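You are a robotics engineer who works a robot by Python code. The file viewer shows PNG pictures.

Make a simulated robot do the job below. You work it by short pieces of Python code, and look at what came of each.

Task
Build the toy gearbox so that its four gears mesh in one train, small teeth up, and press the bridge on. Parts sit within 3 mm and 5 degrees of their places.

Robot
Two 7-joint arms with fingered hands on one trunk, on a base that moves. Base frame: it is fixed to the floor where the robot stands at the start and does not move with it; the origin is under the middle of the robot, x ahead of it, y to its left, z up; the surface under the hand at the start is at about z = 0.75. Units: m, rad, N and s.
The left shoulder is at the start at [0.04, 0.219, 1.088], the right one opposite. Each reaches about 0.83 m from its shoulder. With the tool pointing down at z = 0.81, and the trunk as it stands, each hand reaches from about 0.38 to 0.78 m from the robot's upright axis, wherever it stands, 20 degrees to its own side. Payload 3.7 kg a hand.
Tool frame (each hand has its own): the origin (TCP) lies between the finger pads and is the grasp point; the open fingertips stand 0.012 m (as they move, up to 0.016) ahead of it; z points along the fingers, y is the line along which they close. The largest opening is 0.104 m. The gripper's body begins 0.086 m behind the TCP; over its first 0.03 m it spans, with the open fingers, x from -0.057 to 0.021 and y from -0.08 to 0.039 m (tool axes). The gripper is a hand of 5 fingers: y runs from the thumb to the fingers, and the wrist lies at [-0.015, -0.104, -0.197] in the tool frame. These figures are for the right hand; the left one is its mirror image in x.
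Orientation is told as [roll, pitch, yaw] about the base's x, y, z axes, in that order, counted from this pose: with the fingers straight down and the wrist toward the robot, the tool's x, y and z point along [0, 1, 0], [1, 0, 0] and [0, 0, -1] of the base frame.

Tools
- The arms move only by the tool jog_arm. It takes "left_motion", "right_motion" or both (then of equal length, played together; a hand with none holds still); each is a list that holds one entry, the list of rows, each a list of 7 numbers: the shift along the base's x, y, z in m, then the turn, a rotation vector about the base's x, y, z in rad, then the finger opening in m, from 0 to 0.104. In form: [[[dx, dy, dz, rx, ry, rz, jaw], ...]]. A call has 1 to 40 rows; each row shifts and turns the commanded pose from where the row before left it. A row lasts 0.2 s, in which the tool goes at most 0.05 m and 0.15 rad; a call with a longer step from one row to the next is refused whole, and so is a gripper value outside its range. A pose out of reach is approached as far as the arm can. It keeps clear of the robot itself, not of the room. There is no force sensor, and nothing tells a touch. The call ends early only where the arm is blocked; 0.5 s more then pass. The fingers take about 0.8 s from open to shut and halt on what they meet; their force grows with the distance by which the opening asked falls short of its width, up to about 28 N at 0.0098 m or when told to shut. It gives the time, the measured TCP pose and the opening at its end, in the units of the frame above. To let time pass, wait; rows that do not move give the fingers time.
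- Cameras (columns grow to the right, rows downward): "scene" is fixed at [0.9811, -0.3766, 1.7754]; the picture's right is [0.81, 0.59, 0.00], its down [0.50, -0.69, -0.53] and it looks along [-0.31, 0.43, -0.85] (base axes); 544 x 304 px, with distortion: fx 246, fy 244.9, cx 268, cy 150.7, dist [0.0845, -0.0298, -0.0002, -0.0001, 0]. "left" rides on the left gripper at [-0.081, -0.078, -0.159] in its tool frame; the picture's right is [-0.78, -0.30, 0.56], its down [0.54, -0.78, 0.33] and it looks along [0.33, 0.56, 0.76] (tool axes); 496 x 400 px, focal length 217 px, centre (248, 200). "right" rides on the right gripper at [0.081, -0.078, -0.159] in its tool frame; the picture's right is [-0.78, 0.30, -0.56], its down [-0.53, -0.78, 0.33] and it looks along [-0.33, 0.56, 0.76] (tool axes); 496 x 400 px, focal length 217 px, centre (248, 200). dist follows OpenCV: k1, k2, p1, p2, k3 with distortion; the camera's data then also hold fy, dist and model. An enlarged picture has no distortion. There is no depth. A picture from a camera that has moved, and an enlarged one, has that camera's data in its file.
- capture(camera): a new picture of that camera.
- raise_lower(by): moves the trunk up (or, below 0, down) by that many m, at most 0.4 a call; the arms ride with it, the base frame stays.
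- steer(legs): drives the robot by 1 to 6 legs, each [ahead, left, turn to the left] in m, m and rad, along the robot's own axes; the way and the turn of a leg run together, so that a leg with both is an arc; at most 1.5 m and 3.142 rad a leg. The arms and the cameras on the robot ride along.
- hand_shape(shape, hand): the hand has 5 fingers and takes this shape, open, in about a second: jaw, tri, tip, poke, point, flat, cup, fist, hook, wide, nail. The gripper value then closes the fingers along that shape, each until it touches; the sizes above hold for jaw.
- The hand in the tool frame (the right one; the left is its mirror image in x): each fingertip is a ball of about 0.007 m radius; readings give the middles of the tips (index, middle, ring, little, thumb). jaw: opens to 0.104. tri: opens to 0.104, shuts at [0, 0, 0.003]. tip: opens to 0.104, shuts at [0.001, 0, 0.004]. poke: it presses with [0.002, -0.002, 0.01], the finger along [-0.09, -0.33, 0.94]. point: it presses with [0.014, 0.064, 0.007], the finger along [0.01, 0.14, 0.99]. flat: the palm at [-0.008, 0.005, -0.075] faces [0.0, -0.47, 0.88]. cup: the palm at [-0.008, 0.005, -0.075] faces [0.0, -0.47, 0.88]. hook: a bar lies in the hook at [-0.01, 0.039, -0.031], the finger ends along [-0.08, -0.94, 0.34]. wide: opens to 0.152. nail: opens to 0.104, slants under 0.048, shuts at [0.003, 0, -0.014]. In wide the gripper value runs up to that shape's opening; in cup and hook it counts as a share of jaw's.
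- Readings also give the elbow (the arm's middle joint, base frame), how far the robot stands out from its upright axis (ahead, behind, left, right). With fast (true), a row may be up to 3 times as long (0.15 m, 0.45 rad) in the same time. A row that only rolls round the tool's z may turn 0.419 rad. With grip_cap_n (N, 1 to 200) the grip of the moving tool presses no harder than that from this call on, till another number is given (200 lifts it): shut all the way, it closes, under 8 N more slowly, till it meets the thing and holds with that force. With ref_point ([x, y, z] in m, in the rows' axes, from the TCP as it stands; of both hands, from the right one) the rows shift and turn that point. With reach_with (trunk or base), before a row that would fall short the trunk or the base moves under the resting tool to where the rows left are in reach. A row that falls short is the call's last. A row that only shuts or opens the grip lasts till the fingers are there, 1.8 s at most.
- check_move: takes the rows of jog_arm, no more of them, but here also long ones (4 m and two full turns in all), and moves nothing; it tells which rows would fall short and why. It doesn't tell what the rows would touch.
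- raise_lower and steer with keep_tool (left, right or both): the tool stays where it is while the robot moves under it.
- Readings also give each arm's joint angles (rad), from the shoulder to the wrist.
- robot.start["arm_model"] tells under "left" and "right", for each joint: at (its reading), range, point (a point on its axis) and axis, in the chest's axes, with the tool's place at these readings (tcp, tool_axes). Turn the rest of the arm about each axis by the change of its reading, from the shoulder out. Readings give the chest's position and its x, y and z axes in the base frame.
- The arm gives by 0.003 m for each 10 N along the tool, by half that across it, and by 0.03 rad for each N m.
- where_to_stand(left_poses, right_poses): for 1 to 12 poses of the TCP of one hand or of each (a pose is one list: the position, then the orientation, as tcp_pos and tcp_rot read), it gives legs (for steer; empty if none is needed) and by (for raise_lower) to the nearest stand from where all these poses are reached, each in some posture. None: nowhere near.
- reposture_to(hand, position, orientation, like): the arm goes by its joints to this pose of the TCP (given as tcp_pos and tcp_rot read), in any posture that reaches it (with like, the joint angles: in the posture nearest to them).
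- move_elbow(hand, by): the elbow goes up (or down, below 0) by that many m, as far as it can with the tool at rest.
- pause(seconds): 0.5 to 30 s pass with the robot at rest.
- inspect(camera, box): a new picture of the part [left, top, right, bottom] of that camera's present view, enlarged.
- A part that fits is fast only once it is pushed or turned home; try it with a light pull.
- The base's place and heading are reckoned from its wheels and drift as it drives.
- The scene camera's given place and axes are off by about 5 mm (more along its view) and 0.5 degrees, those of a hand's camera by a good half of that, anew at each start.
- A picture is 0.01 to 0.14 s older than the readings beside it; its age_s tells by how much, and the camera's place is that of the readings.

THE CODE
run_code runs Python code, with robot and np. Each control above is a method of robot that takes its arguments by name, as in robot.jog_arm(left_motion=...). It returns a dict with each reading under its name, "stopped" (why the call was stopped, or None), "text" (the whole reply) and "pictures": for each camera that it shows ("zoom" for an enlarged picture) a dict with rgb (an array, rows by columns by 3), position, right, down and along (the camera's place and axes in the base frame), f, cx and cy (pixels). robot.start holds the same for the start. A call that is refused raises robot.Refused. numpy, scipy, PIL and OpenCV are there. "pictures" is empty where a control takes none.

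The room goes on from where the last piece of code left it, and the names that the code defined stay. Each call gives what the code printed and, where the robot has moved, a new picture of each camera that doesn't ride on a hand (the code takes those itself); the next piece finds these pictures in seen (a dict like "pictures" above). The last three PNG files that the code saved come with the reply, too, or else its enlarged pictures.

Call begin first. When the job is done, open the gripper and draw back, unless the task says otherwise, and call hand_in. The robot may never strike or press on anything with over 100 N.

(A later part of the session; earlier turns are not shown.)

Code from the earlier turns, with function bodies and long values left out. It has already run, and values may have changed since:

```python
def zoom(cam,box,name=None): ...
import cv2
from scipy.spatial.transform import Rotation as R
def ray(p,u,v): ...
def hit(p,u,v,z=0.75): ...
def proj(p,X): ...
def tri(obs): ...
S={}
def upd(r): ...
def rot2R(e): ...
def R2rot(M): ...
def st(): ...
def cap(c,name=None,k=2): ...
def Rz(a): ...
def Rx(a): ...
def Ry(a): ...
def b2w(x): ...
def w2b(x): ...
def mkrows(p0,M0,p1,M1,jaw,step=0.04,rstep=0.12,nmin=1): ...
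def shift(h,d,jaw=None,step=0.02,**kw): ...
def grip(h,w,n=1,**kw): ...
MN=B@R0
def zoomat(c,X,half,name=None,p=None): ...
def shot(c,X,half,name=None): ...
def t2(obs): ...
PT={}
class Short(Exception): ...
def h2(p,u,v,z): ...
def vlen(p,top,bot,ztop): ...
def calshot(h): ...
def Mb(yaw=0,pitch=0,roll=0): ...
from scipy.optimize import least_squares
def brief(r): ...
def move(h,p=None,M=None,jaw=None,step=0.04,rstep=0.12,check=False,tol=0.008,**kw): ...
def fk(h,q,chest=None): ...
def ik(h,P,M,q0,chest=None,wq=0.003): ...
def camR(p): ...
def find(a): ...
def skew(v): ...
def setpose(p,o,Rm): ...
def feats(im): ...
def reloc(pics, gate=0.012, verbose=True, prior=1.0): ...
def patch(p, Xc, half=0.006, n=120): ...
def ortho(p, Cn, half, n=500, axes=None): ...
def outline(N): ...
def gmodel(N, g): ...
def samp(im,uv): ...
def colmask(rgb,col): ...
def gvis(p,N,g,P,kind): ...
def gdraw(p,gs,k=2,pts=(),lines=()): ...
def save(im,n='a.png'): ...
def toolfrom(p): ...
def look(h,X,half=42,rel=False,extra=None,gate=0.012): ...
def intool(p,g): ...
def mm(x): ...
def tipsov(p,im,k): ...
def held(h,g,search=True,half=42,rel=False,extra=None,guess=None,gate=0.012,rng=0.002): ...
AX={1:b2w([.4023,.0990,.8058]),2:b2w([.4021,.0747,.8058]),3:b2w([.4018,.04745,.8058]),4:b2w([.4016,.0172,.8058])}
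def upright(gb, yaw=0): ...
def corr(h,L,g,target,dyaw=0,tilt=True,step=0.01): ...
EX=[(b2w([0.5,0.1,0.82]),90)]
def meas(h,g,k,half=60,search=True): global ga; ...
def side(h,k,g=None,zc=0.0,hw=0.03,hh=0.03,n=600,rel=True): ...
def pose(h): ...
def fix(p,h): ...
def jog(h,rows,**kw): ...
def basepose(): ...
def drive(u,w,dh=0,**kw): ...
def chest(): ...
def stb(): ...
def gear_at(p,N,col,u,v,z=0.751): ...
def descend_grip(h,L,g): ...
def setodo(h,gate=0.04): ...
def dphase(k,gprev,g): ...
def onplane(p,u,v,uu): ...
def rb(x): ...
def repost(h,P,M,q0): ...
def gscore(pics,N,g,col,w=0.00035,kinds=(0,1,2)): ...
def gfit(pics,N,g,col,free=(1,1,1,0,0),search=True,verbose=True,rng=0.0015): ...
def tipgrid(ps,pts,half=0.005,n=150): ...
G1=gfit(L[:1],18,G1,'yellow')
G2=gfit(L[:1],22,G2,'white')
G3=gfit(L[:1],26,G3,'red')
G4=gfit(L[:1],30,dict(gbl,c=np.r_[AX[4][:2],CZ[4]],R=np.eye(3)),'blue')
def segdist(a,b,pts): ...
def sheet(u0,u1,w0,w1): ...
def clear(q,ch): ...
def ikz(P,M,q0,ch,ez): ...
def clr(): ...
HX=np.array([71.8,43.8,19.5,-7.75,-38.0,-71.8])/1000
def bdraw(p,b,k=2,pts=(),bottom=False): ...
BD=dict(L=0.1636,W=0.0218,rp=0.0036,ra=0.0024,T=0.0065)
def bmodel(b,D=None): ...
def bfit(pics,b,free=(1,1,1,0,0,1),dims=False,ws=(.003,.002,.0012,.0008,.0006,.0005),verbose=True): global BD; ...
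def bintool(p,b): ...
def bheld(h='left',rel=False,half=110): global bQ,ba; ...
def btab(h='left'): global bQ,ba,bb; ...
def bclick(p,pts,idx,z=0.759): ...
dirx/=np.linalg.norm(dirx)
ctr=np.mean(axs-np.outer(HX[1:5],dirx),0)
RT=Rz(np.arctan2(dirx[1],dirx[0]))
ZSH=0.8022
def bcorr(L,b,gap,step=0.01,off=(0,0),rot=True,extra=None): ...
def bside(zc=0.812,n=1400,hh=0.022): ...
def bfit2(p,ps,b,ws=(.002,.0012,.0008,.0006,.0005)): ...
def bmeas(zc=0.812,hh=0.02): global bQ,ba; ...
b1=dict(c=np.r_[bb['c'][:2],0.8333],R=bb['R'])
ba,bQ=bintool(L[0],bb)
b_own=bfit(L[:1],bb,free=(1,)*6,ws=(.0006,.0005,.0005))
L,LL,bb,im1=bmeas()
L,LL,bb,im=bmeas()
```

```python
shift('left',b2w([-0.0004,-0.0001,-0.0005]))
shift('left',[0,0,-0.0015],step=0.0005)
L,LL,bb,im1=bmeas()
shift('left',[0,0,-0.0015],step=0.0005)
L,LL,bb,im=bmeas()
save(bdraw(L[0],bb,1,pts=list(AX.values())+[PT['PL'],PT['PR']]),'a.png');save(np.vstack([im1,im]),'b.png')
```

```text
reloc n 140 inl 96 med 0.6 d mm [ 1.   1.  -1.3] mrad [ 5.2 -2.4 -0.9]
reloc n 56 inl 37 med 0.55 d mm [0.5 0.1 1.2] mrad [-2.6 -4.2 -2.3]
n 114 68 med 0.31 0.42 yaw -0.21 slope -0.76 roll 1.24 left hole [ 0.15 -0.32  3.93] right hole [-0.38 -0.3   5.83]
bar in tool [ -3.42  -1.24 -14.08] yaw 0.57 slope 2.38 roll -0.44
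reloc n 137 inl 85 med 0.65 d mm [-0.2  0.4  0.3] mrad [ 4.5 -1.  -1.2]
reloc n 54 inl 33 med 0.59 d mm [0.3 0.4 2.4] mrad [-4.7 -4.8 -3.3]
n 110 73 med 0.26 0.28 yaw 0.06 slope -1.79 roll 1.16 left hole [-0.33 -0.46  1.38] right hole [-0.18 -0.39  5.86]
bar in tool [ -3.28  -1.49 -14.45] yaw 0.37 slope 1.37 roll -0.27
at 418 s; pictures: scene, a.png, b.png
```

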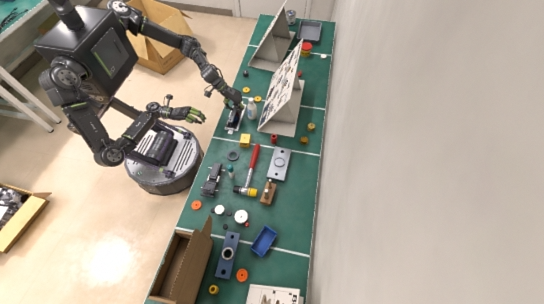

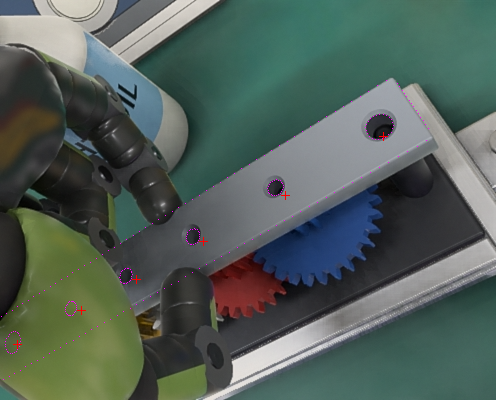

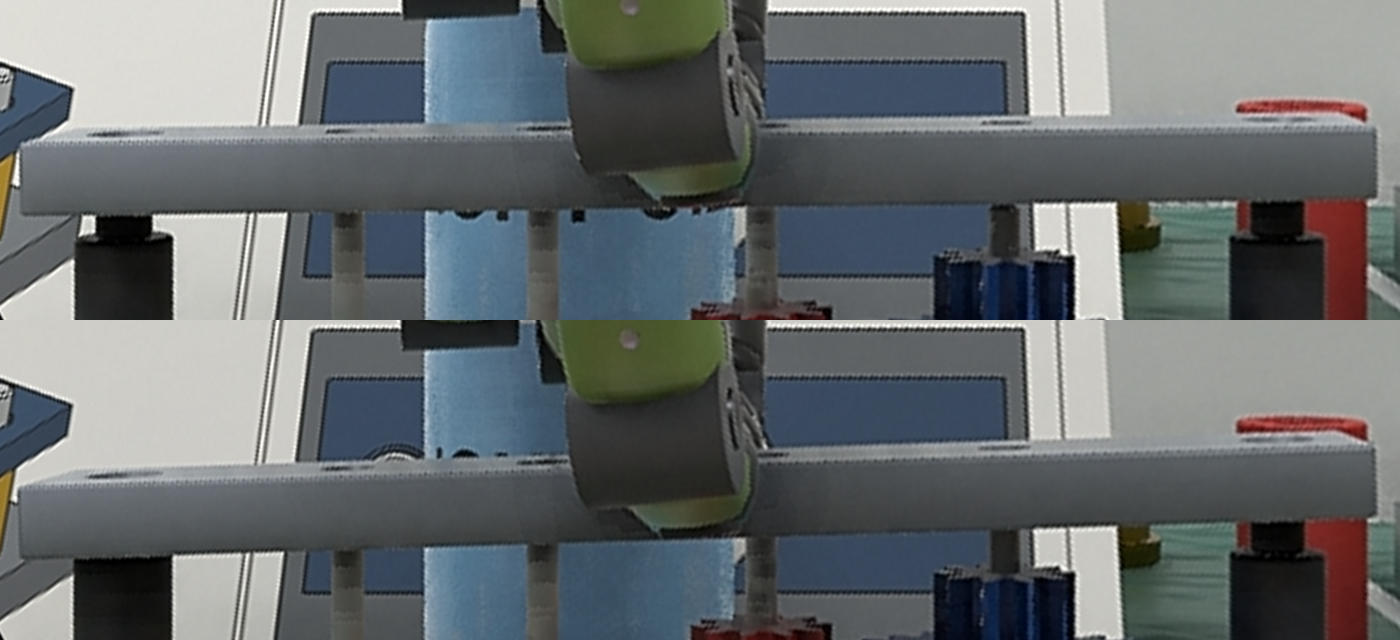

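```python
Xh=bb['c']+bb['R']@[HX[5],0,0]
z=look('left',Xh,42)[0];z=setpose(z,L[0]['position'],camR(L[0]))
a=ortho(z,Xh,0.012,480);a=(255*(a/255.)**0.55).astype(np.uint8)
zr=look('right',np.r_[Xh[:2],0.806],42)[0];zr=setpose(zr,LL[0]['position'],camR(LL[0]))
b_=patch(zr,np.r_[Xh[:2],0.806]+b2w([0,0.012,0]),(0.03,0.015),960);b_=(255*(b_/255.)**0.7).astype(np.uint8)
save(np.hstack([a,b_]))
```

```text
at 418 s; pictures: a.png
```

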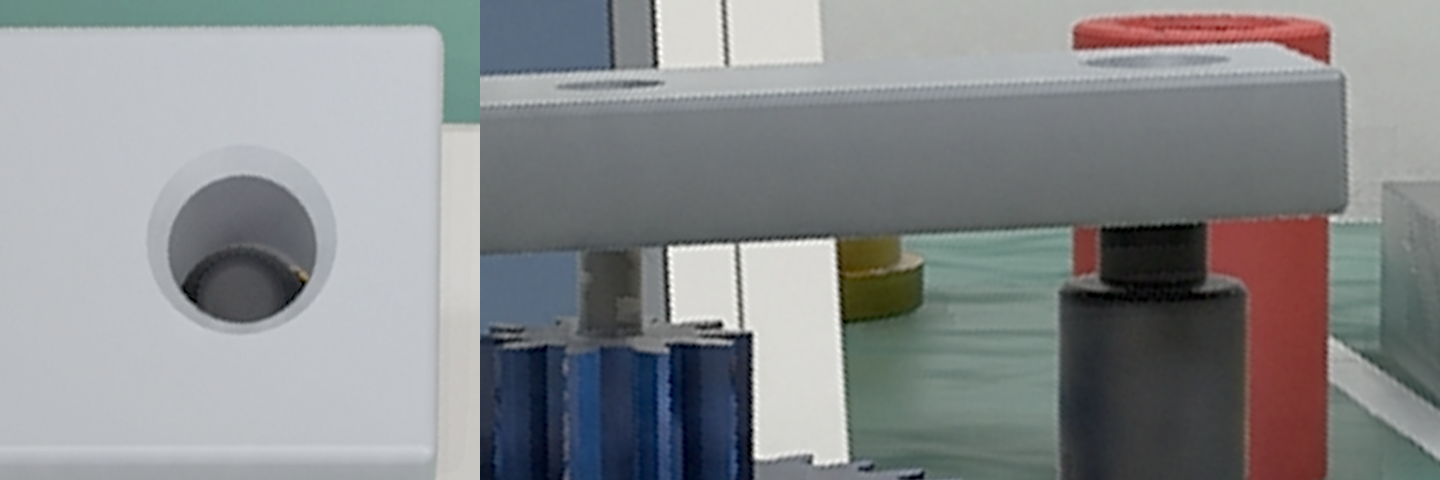

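```python
grip('left',0.03,n=4)
shift('left',[0,0,0.03],step=0.006)
move('left',b2w([0.385,0.03,0.87]),MN,step=0.02)
r=upd(robot.hand_shape(shape='poke',hand='left'));print(S['left_grip_width'],S['left_fingertips'])
def bfree(zc=0.806):
    L=look('left',np.r_[ctr[:2],0.81]+b2w([0,-0.02,0]),92,rel=True,extra=EX);LL,im=bside(zc,hh=0.018);return L,LL,im
L,LL,im=bfree();bb=bfit2(L[0],LL[0],bb)
save(tipsov(L[0],bdraw(L[0],bb,2),2),'a.png');save(im,'b.png')
```

```text
0.0 [[-0.0018, 0.0041, 0.0041], [0.0089, -0.004, -0.0405], [0.0248, -0.0065, -0.0513], [0.037, -0.0079, -0.0552], [-0.0102, 0.0015, -0.0386]]
reloc n 188 inl 145 med 0.36 d mm [-0.2  1.8 -0.1] mrad [2.8 0.2 0.3]
reloc n 69 inl 37 med 0.71 d mm [0.4 0.2 1.8] mrad [-3.8 -5.  -2.7]
n 91 70 med 0.26 0.26 yaw 0.12 slope -0.03 roll -1.02 left hole [-0.21 -0.25  0.83] right hole [ 0.09 -0.26  0.91]
at 423 s; pictures: scene, a.png, b.png
```

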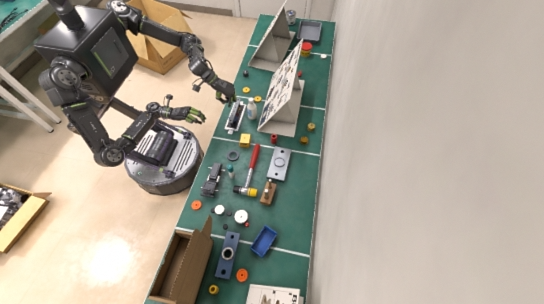

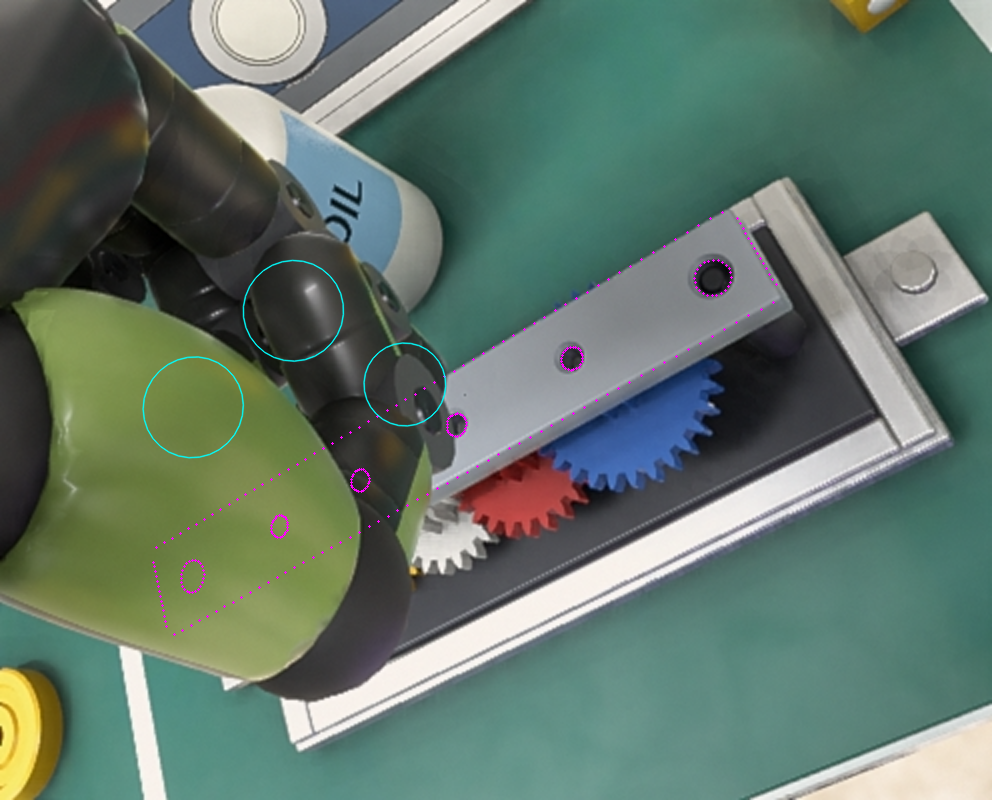

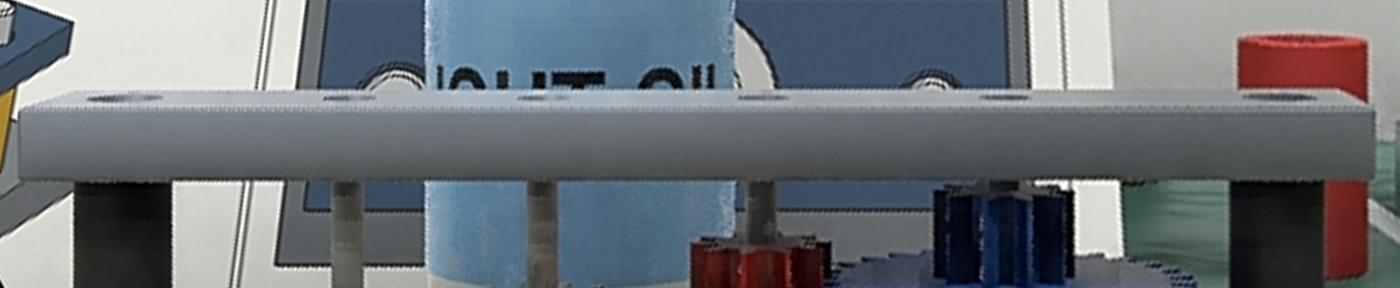

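```python
move('right',b2w([0.25,-0.04,0.762]),Mb(0,-0.88),step=0.02)
def gaps():
    LL=look('right',np.r_[ctr[:2],0.803],72,rel=True,extra=[(b2w([0.55,0.15,0.85]),90)]);out=[]
    for x in(HX[0],HX[5]):
        Xc=np.r_[ctr[:2],0.803]+dirx*x;z=setpose(fix(zoomat('right',Xc,42,None,LL[1]),'right'),LL[0]['position'],camR(LL[0]))
        im=ortho(z,Xc,(0.016,0.009),640,axes=(-dirx,np.array([0,0,-1.])));out.append((255*(im/255.)**0.7).astype(np.uint8))
    return np.hstack(out),LL
g0_,LL=gaps();print(mm(w2b(LL[0]['position'])))
TIP=np.array([-0.002,0.002,0.011])
PR_=np.r_[ctr[:2],0.8105]+dirx*(HX[5]+0.008);PL_=np.r_[ctr[:2],0.8105]+dirx*(HX[0]-0.008)
move('left',PR_-MN@TIP+[0,0,0.02],MN,step=0.02)
move('left',PR_-MN@TIP+[0,0,0.004],MN,step=0.006)
L=look('left',PR_,60,rel=True,extra=EX);P,M=toolfrom(L[0]);print('tip-target',mm(w2b(P+M@TIP-PR_)))
LL,im=bside(0.815,hh=0.022)
save(g0_,'a.png');save(im,'b.png')
```

```text
reloc n 68 inl 41 med 0.57 d mm [1.3 0.  1.9] mrad [ 1.8 -2.2  0.4]
[ 84.87  39.25 804.44]
reloc n 117 inl 82 med 0.52 d mm [1.7 0.2 0.2] mrad [-2.8  2.2  1. ]
tip-target [ 0.99 -0.96  5.14]
reloc n 57 inl 25 med 0.99 d mm [-0.3  1.2  3.1] mrad [-0.9  1.3 -3.4]
at 427 s; pictures: scene, a.png, b.png
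```

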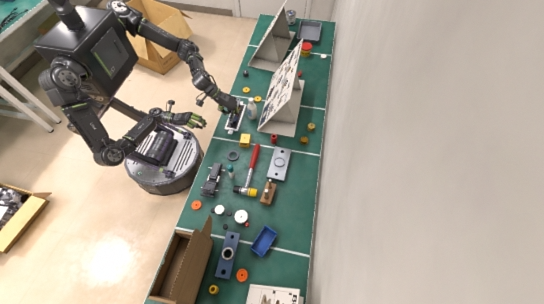

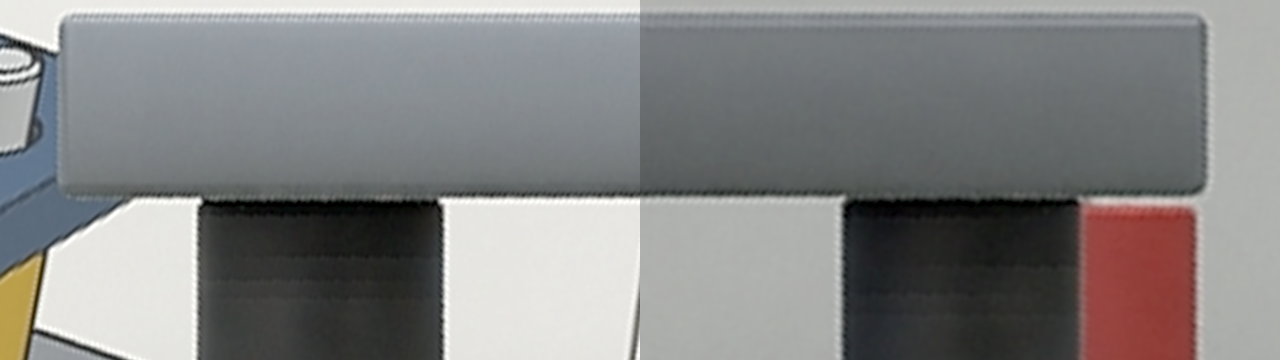

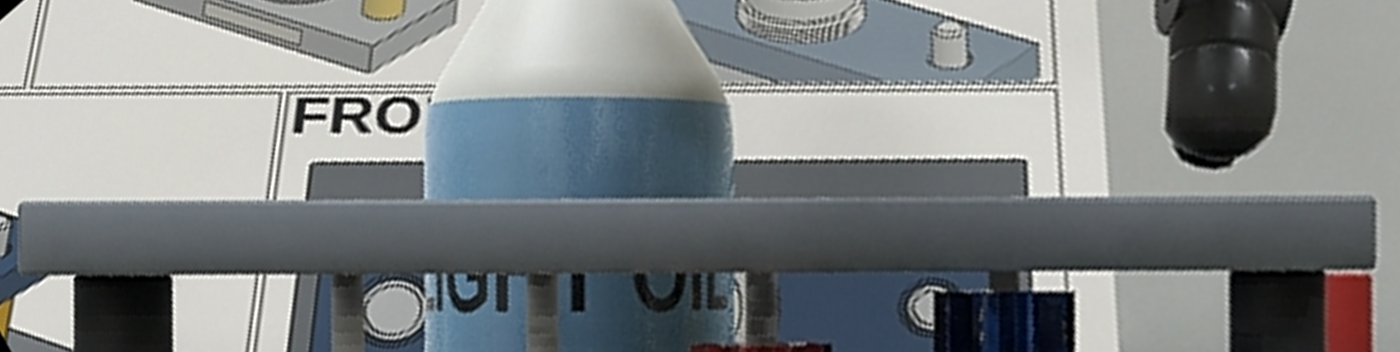

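```python
shift('left',b2w([-0.001,0,0]))
z0=pose('left')[0][2]
shift('left',[0,0,-0.007],step=0.001);print(mm(pose('left')[0][2]-z0),S['left_fingertips'][0])
shift('left',[0,0,-0.003],step=0.001);print(mm(pose('left')[0][2]-z0),S['left_fingertips'][0])
upd(robot.pause(seconds=0.8))
LL,im=bside(0.815,hh=0.022);g1_,LL=gaps()
save(g1_,'a.png');save(im,'b.png')
```

```text
-5.0 [-0.0019, -0.0007, 0.0035]
-4.7 [-0.0034, -0.0014, 0.0027]
reloc n 57 inl 22 med 0.94 d mm [0.7 0.8 1.9] mrad [ 1.3  1.7 -2.5]
reloc n 59 inl 23 med 0.91 d mm [0.5 0.8 2.2] mrad [ 0.7  1.1 -2.4]
at 430 s; pictures: scene, a.png, b.png
```

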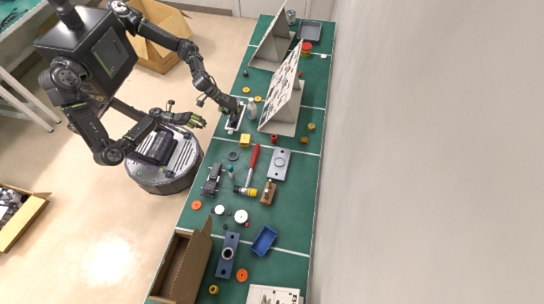

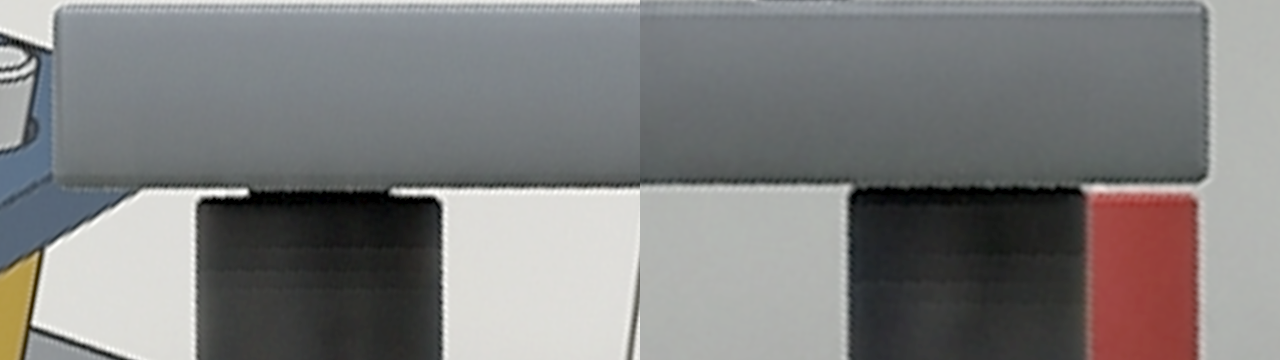

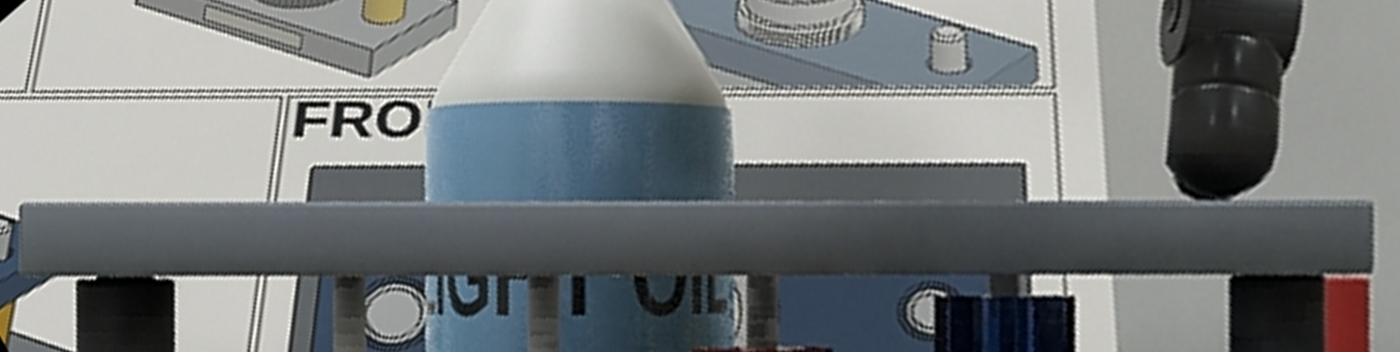

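```python
shift('left',[0,0,0.010],step=0.002);shift('left',[0,0,0.012],step=0.006)
ga_,LL=gaps()
move('left',PL_-MN@TIP+[0,0,0.016],MN,step=0.025)
move('left',PL_-MN@TIP+[0,0,0.004],MN,step=0.006)
L=look('left',PL_,60,rel=True,extra=EX);P,M=toolfrom(L[0]);e_=P+M@TIP-PL_;print('tip-target',mm(w2b(e_)))
shift('left',[-e_[0],-e_[1],0])
z0=pose('left')[0][2]
shift('left',[0,0,-(e_[2]-0.001)-0.0065],step=0.001);print(mm(pose('left')[0][2]-z0),S['left_fingertips'][0])
upd(robot.pause(seconds=0.8))
LL,im=bside(0.815,hh=0.022);g1_,LL=gaps()
save(np.vstack([ga_,g1_]),'a.png');save(im,'b.png')
```

```text
reloc n 67 inl 35 med 0.74 d mm [2.  0.5 4.2] mrad [-2.7 -3.6 -0.3]
reloc n 190 inl 150 med 0.34 d mm [-0.2 -0.6 -0.3] mrad [ 0.1  0.6 -0. ]
tip-target [0.11 0.35 2.83]
-1.9 [-0.0012, -0.0013, 0.0022]
reloc n 54 inl 31 med 0.73 d mm [ 0.5 -0.4  1.6] mrad [ 2.2 -2.   1.1]
reloc n 52 inl 29 med 0.61 d mm [ 1.9 -0.4  0.5] mrad [ 4.1 -1.1  1.9]
at 439 s; pictures: scene, a.png, b.png
```

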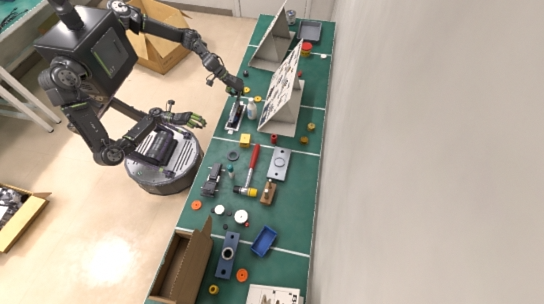

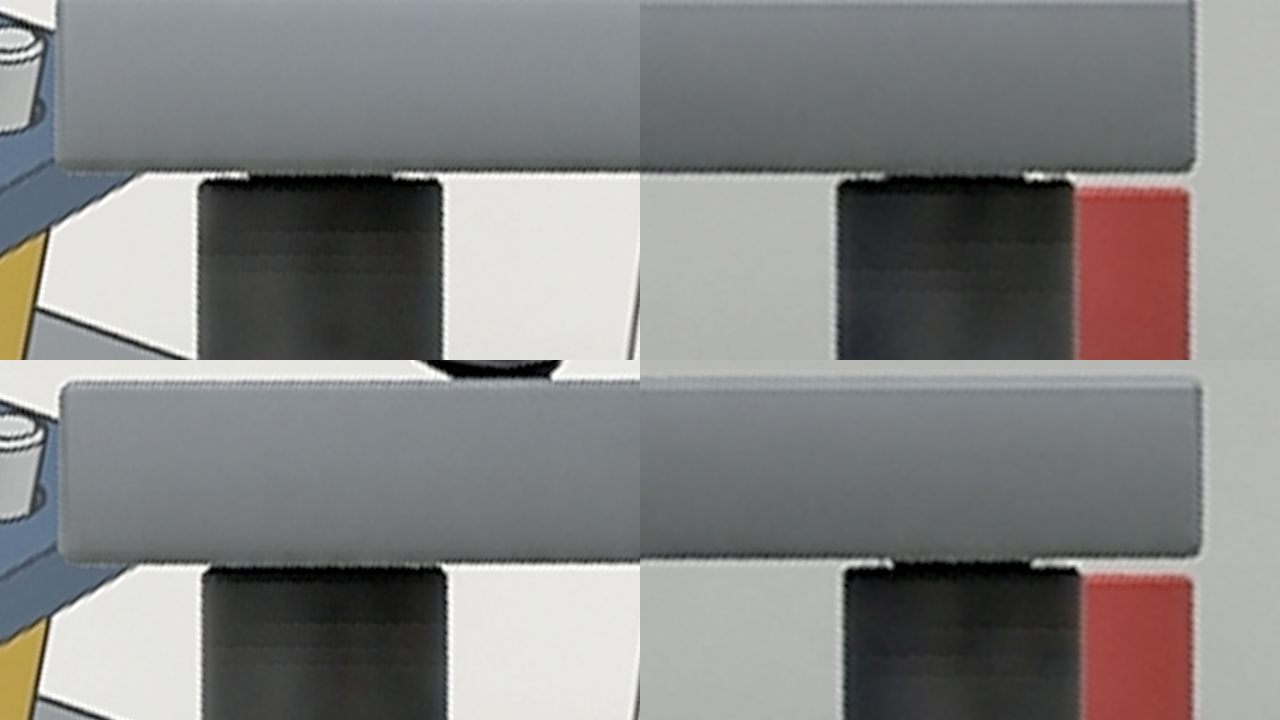

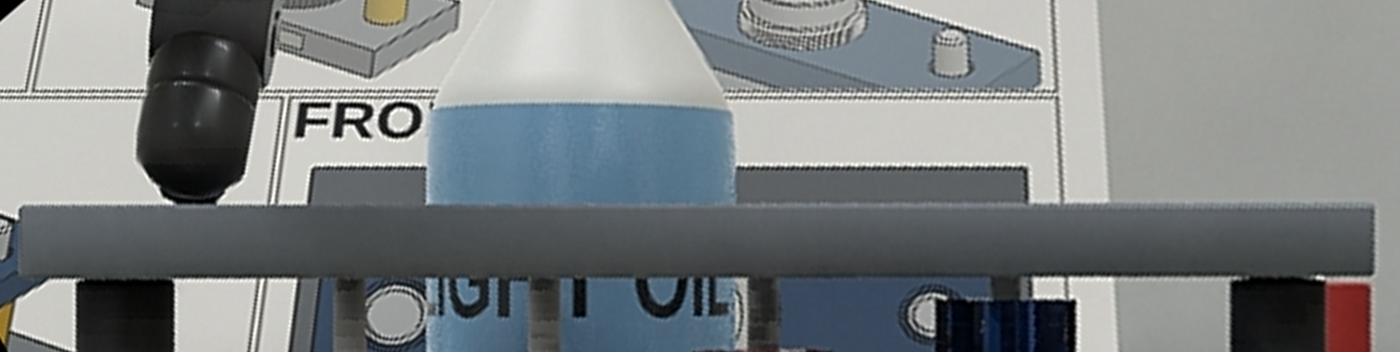

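```python
shift('left',[0,0,0.010],step=0.002);shift('left',[0,0,0.012],step=0.006)
PM_=np.r_[ctr[:2],0.8105]+dirx*0.005
move('left',PM_-MN@TIP+[0,0,0.016],MN,step=0.025)
move('left',PM_-MN@TIP+[0,0,0.004],MN,step=0.006)
L=look('left',PM_,60,rel=True,extra=EX);P,M=toolfrom(L[0]);e_=P+M@TIP-PM_;print('tip-target',mm(w2b(e_)))
shift('left',[-e_[0],-e_[1],0])
shift('left',[0,0,-(e_[2]-0.001)-0.0075],step=0.001)
upd(robot.pause(seconds=0.8))
g1_,LL=gaps()
shift('left',[0,0,0.010],step=0.002);shift('left',[0,0,0.03],step=0.008)
g2_,LL=gaps()
save(np.vstack([g1_,g2_]),'a.png')
move('left',b2w([0.36,0.03,0.88]),MN,step=0.02)
upd(robot.hand_shape(shape='tri',hand='left'));grip('left',0.031,n=4);print(S['left_grip_width'])
```

```text
reloc n 174 inl 136 med 0.44 d mm [ 0.9  1.4 -1.4] mrad [ 3.  -1.1  0.9]
tip-target [-0.02  0.67  2.93]
reloc n 67 inl 32 med 0.83 d mm [1.  1.1 3.7] mrad [-2.4 -1.7 -0.5]
reloc n 70 inl 32 med 0.82 d mm [1.5 0.6 1.2] mrad [ 1.4 -0.2  2.2]
0.0311
at 453 s; pictures: scene, a.png
```

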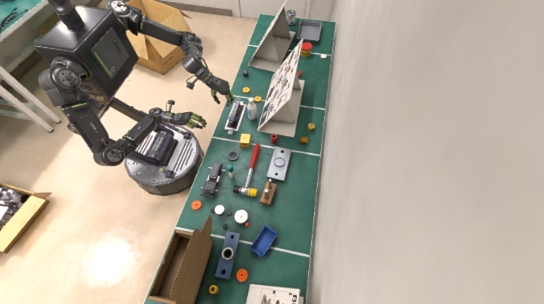

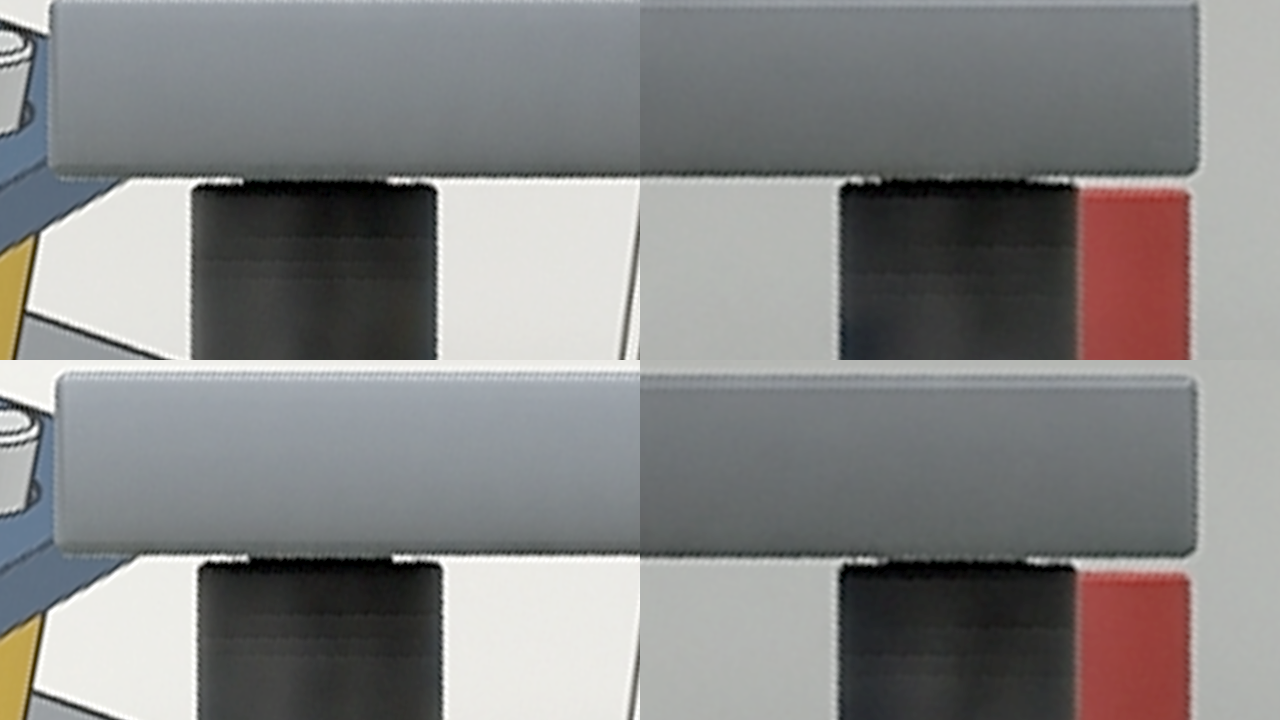

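```python
GP=np.r_[ctr[:2],0.8105]+dirx*(-0.02)
move('left',GP+[0,0,0.025],MN,step=0.02)
L=look('left',GP,60,rel=True,extra=EX);P,M=toolfrom(L[0]);e_=P-GP;print(mm(w2b(e_)))
shift('left',-e_,step=0.005)
grip('left',0.0,grip_cap_n=3);upd(robot.pause(seconds=0.8));print(S['left_grip_width'])
def whole():
    LL=look('right',np.r_[ctr[:2],0.79],80,rel=True,extra=[(b2w([0.55,0.15,0.85]),90)]);return LL,ortho(LL[0],np.r_[ctr[:2],0.787],(0.1,0.037),1000,axes=(-dirx,np.array([0,0,-1.])))
LL,w0=whole();z0=pose('left')[0][2]
shift('left',[0,0,0.0025],step=0.0005);print(mm(pose('left')[0][2]-z0),S['left_grip_width'])
g1_,LL=gaps();LL,w1=whole()
save(g1_,'a.png');save(np.vstack([w0,w1]),'b.png')
```

```text
reloc n 155 inl 114 med 0.49 d mm [ 1.8  0.6 -0.6] mrad [-0.4  0.8  0.5]
[ 0.73  0.16 24.74]
0.0192
reloc n 44 inl 22 med 0.8 d mm [-0.1  1.2  3.9] mrad [-2.7 -0.6 -1.8]
1.5 0.019
reloc n 45 inl 19 med 0.9 d mm [-0.4  1.3  4.1] mrad [-2.5  0.6 -3.7]
reloc n 44 inl 15 med 0.97 d mm [ 2.5 -3.4  4.3] mrad [ 1.6 -9.2 -1.1]
at 459 s; pictures: scene, a.png, b.png
```

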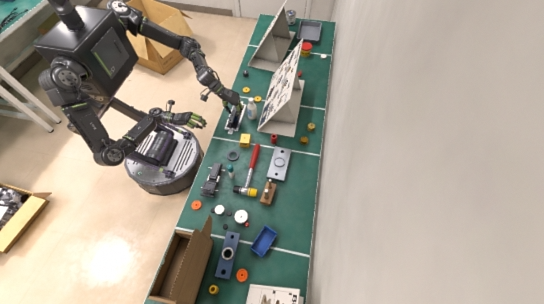

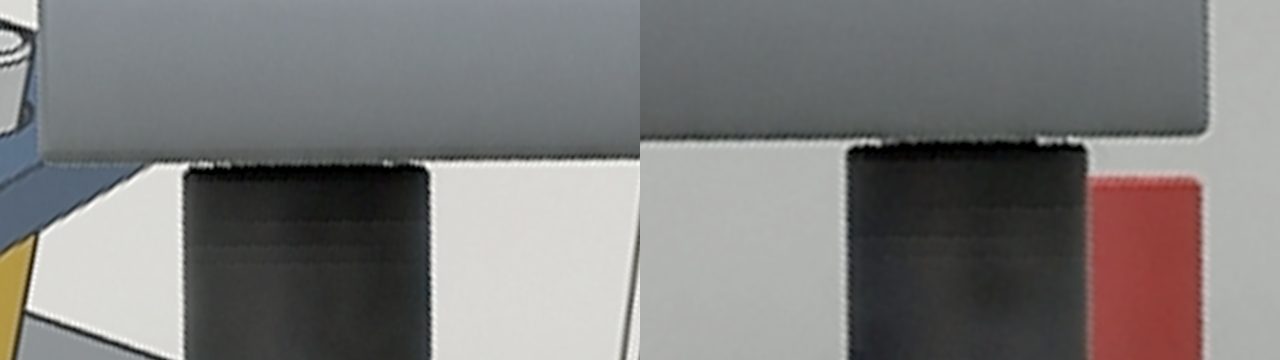

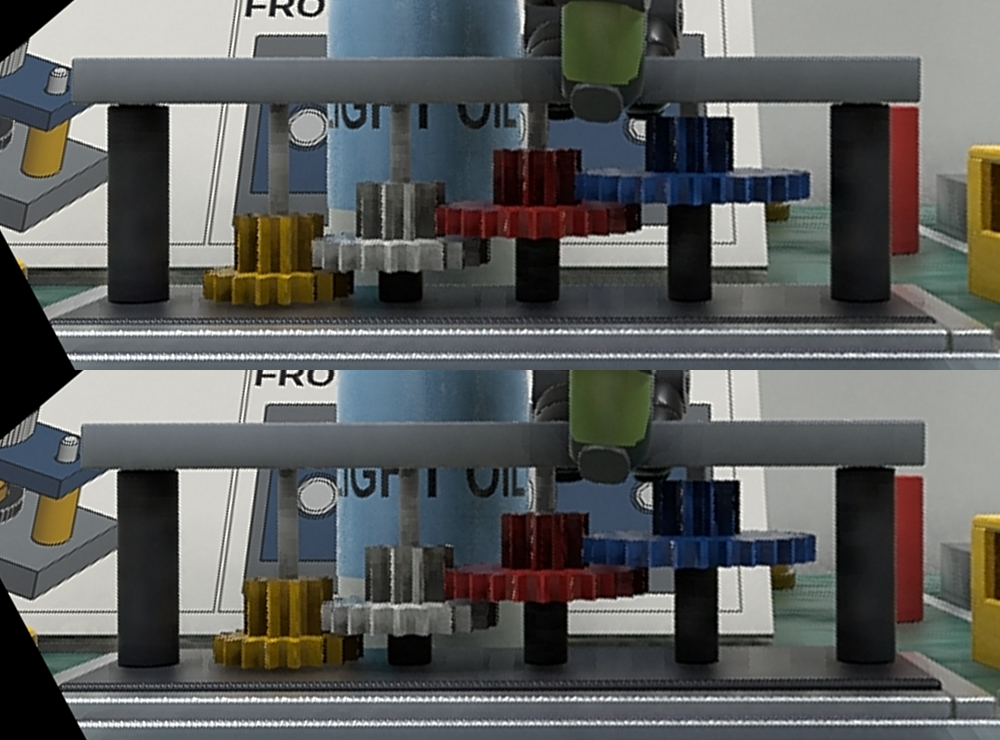

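```python
shift('left',[0,0,-0.003],step=0.0005)
grip('left',0.032,n=4)
shift('left',[0,0,0.04],step=0.008)
move('left',b2w([0.35,0.15,0.88]),Mb(0,-0.1),step=0.03)
LL,w1=whole()
L=look('left',b2w([0.4,0.055,0.785]),85,rel=True,extra=EX)
move('right',b2w([0.255,-0.04,0.81]),Mb(0,-0.88),step=0.02)
LL,im=bside(0.806,hh=0.018);bb=bfit2(L[0],LL[0],bb)
for g in(G1,G2,G3,G4): gfit(L[:1],g['N'],g,g['col'],rng=0.0005)
save(w1,'a.png');save(gdraw(L[0],[],2),'b.png')
```

```text
reloc n 77 inl 35 med 0.82 d mm [ 2.2 -1.2 -0.6] mrad [ 6.7 -0.6  1.7]
reloc n 299 inl 249 med 0.26 d mm [ 0.9  0.4 -0.1] mrad [ 2.6 -0.2 -0.6]
reloc n 86 inl 45 med 0.74 d mm [ 1.3 -1.8 -1.3] mrad [ 4.2 -5.4  2.2]
n 143 65 med 0.29 0.30 yaw 0.02 slope -0.05 roll -0.16 left hole [ 1.07 -0.39 -0.51] right hole [ 1.12 -0.39 -0.39]
yellow n [[73, 43, 0]] med px 0.26 c [401.    98.24 766.83] tilt deg [0. 0.] tw -0.8 tp 9.3
white n [[68, 6, 0]] med px 0.26 c [400.76  74.36 773.33] tilt deg [0. 0.] tw 7.3 tp 15.7
red n [[76, 5, 0]] med px 0.28 c [401.56  47.31 777.64] tilt deg [0. 0.] tw 10.7 tp 15.9
blue n [[121, 0, 0]] med px 0.33 c [400.67  17.35 785.12] tilt deg [0. 0.] tw 11.3 tp 4.2
at 466 s; pictures: scene, a.png, b.png
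```

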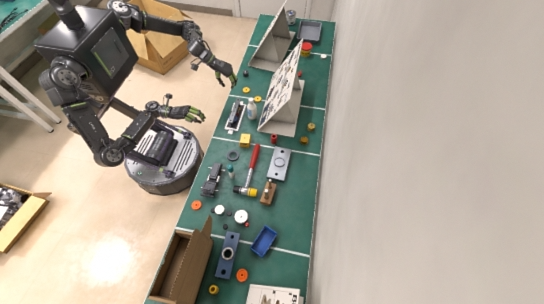

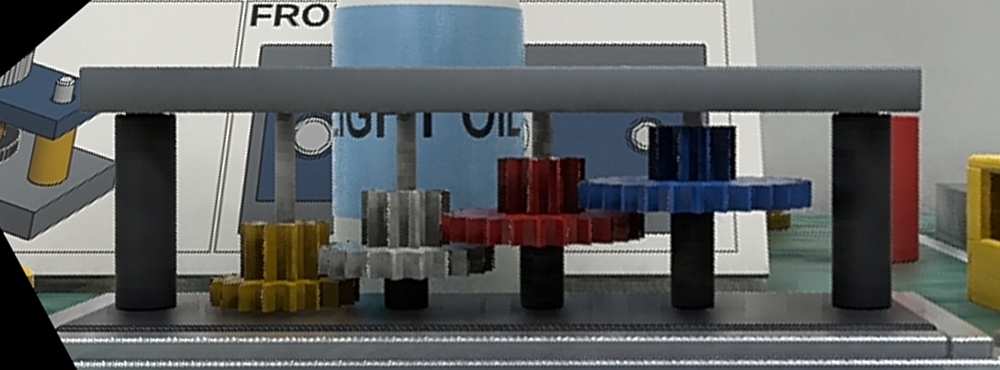

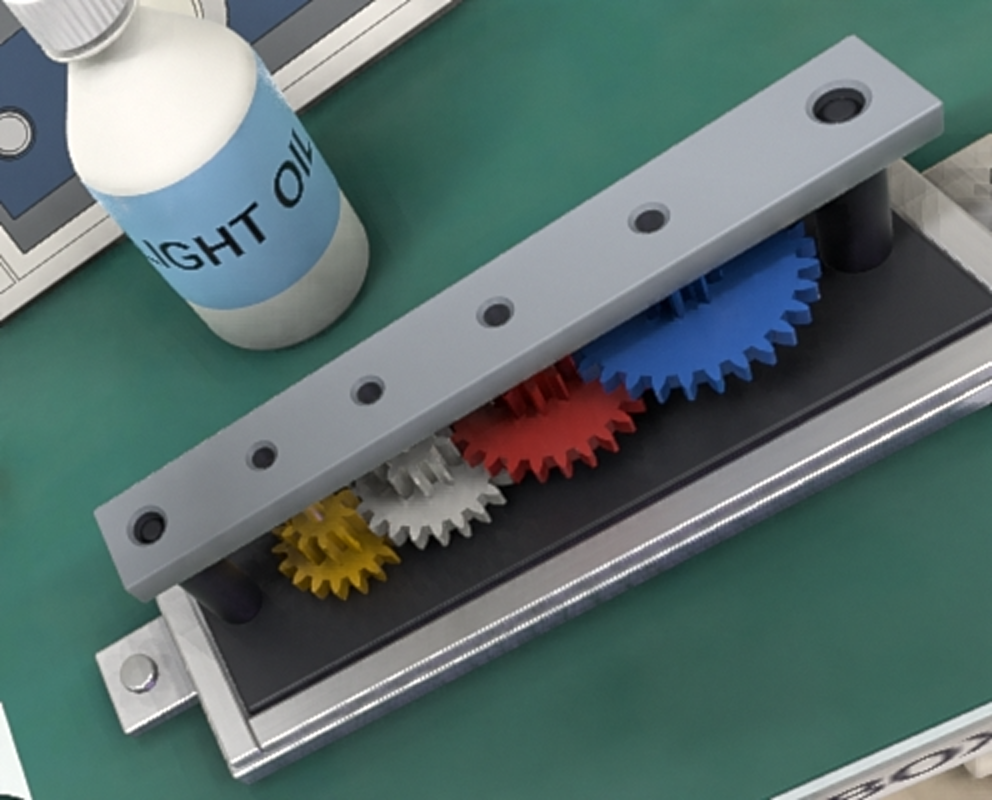

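```python
move('left',b2w([0.30,0.26,0.96]),MN)
move('left',b2w([0.23,0.33,1.03]),MN)
move('right',b2w([0.25,-0.12,0.87]),Mb(0,-0.6))
move('right',b2w([0.26,-0.20,0.96]),Mb(0,-0.35))
move('right',b2w([0.22,-0.30,1.03]),Mb(0,-0.1))
for h in('left','right'):
    upd(robot.hand_shape(shape='jaw',hand=h));grip(h,0.104,n=2)
drive(-0.28,0.035);stb()
e0=robot.start['pictures']['scene']['rgb'];e1=cap('scene')['rgb']
c0,c1=[cv2.resize(x[:,140:345],None,fx=3,fy=3,interpolation=cv2.INTER_CUBIC) for x in(e0,e1)]
save(np.hstack([c0,c1]))
```

```text
base [-0.281  0.032  0.003]
left [ 146.  328. 1029.] [0.001 0.005 0.005] 0.1031 elbow [-105.  536. 1068.] q [ 1.12  1.14 -0.56  2.18  1.22 -1.75  0.8 ]
right [ 136. -300. 1030.] [ 0.001 -0.103  0.003] 0.0946 elbow [-187. -503. 1104.] q [ 1.12  1.45 -0.66  2.25  1.3  -1.41  0.76]
base [-0.281  0.032  0.003] chest z 1.1097 out [0.503, 0.375, 0.58, 0.603]
at 480 s; pictures: scene, a.png
```

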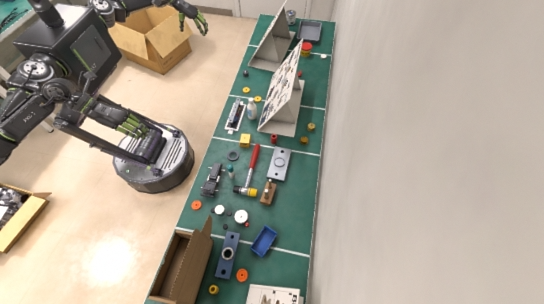

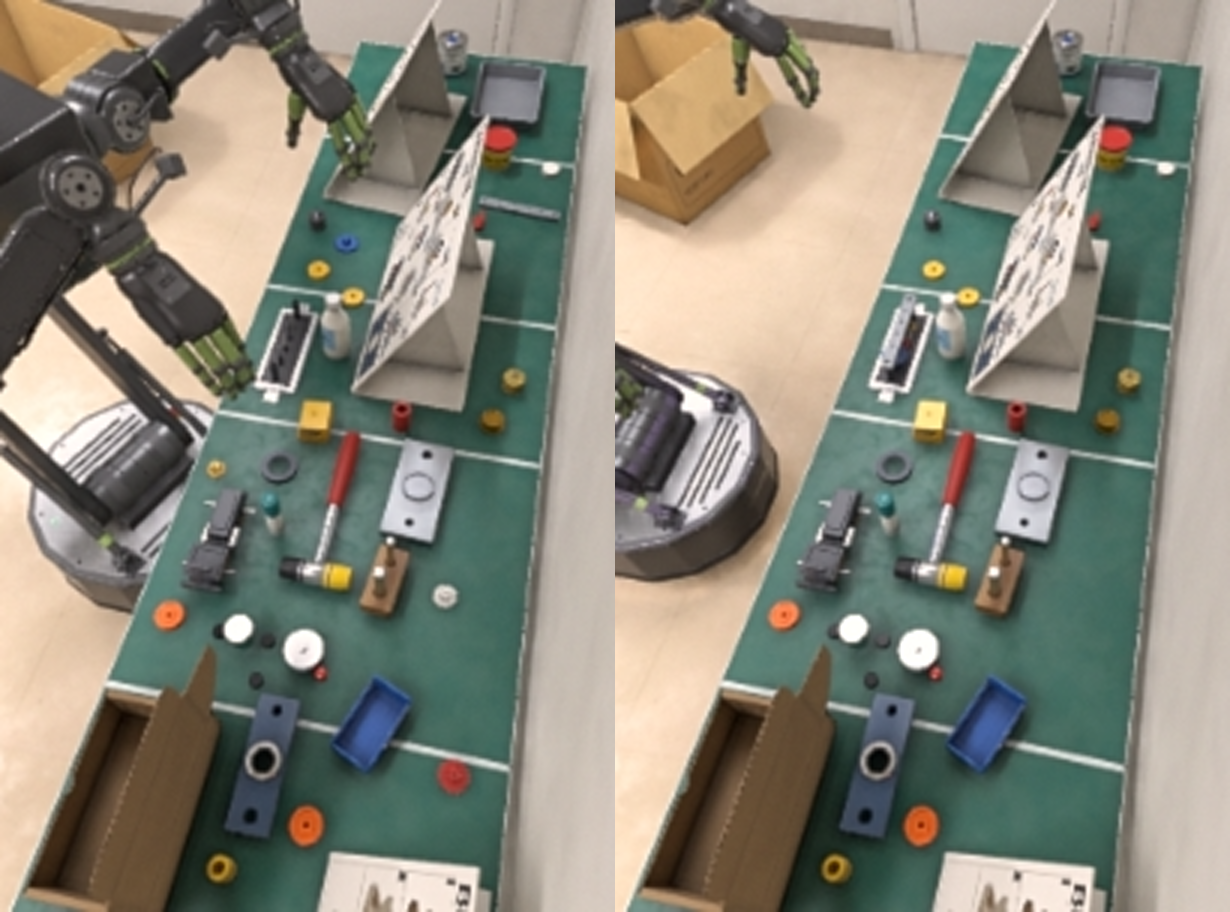

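Request:
hand_in()

```text
Handed in.
```

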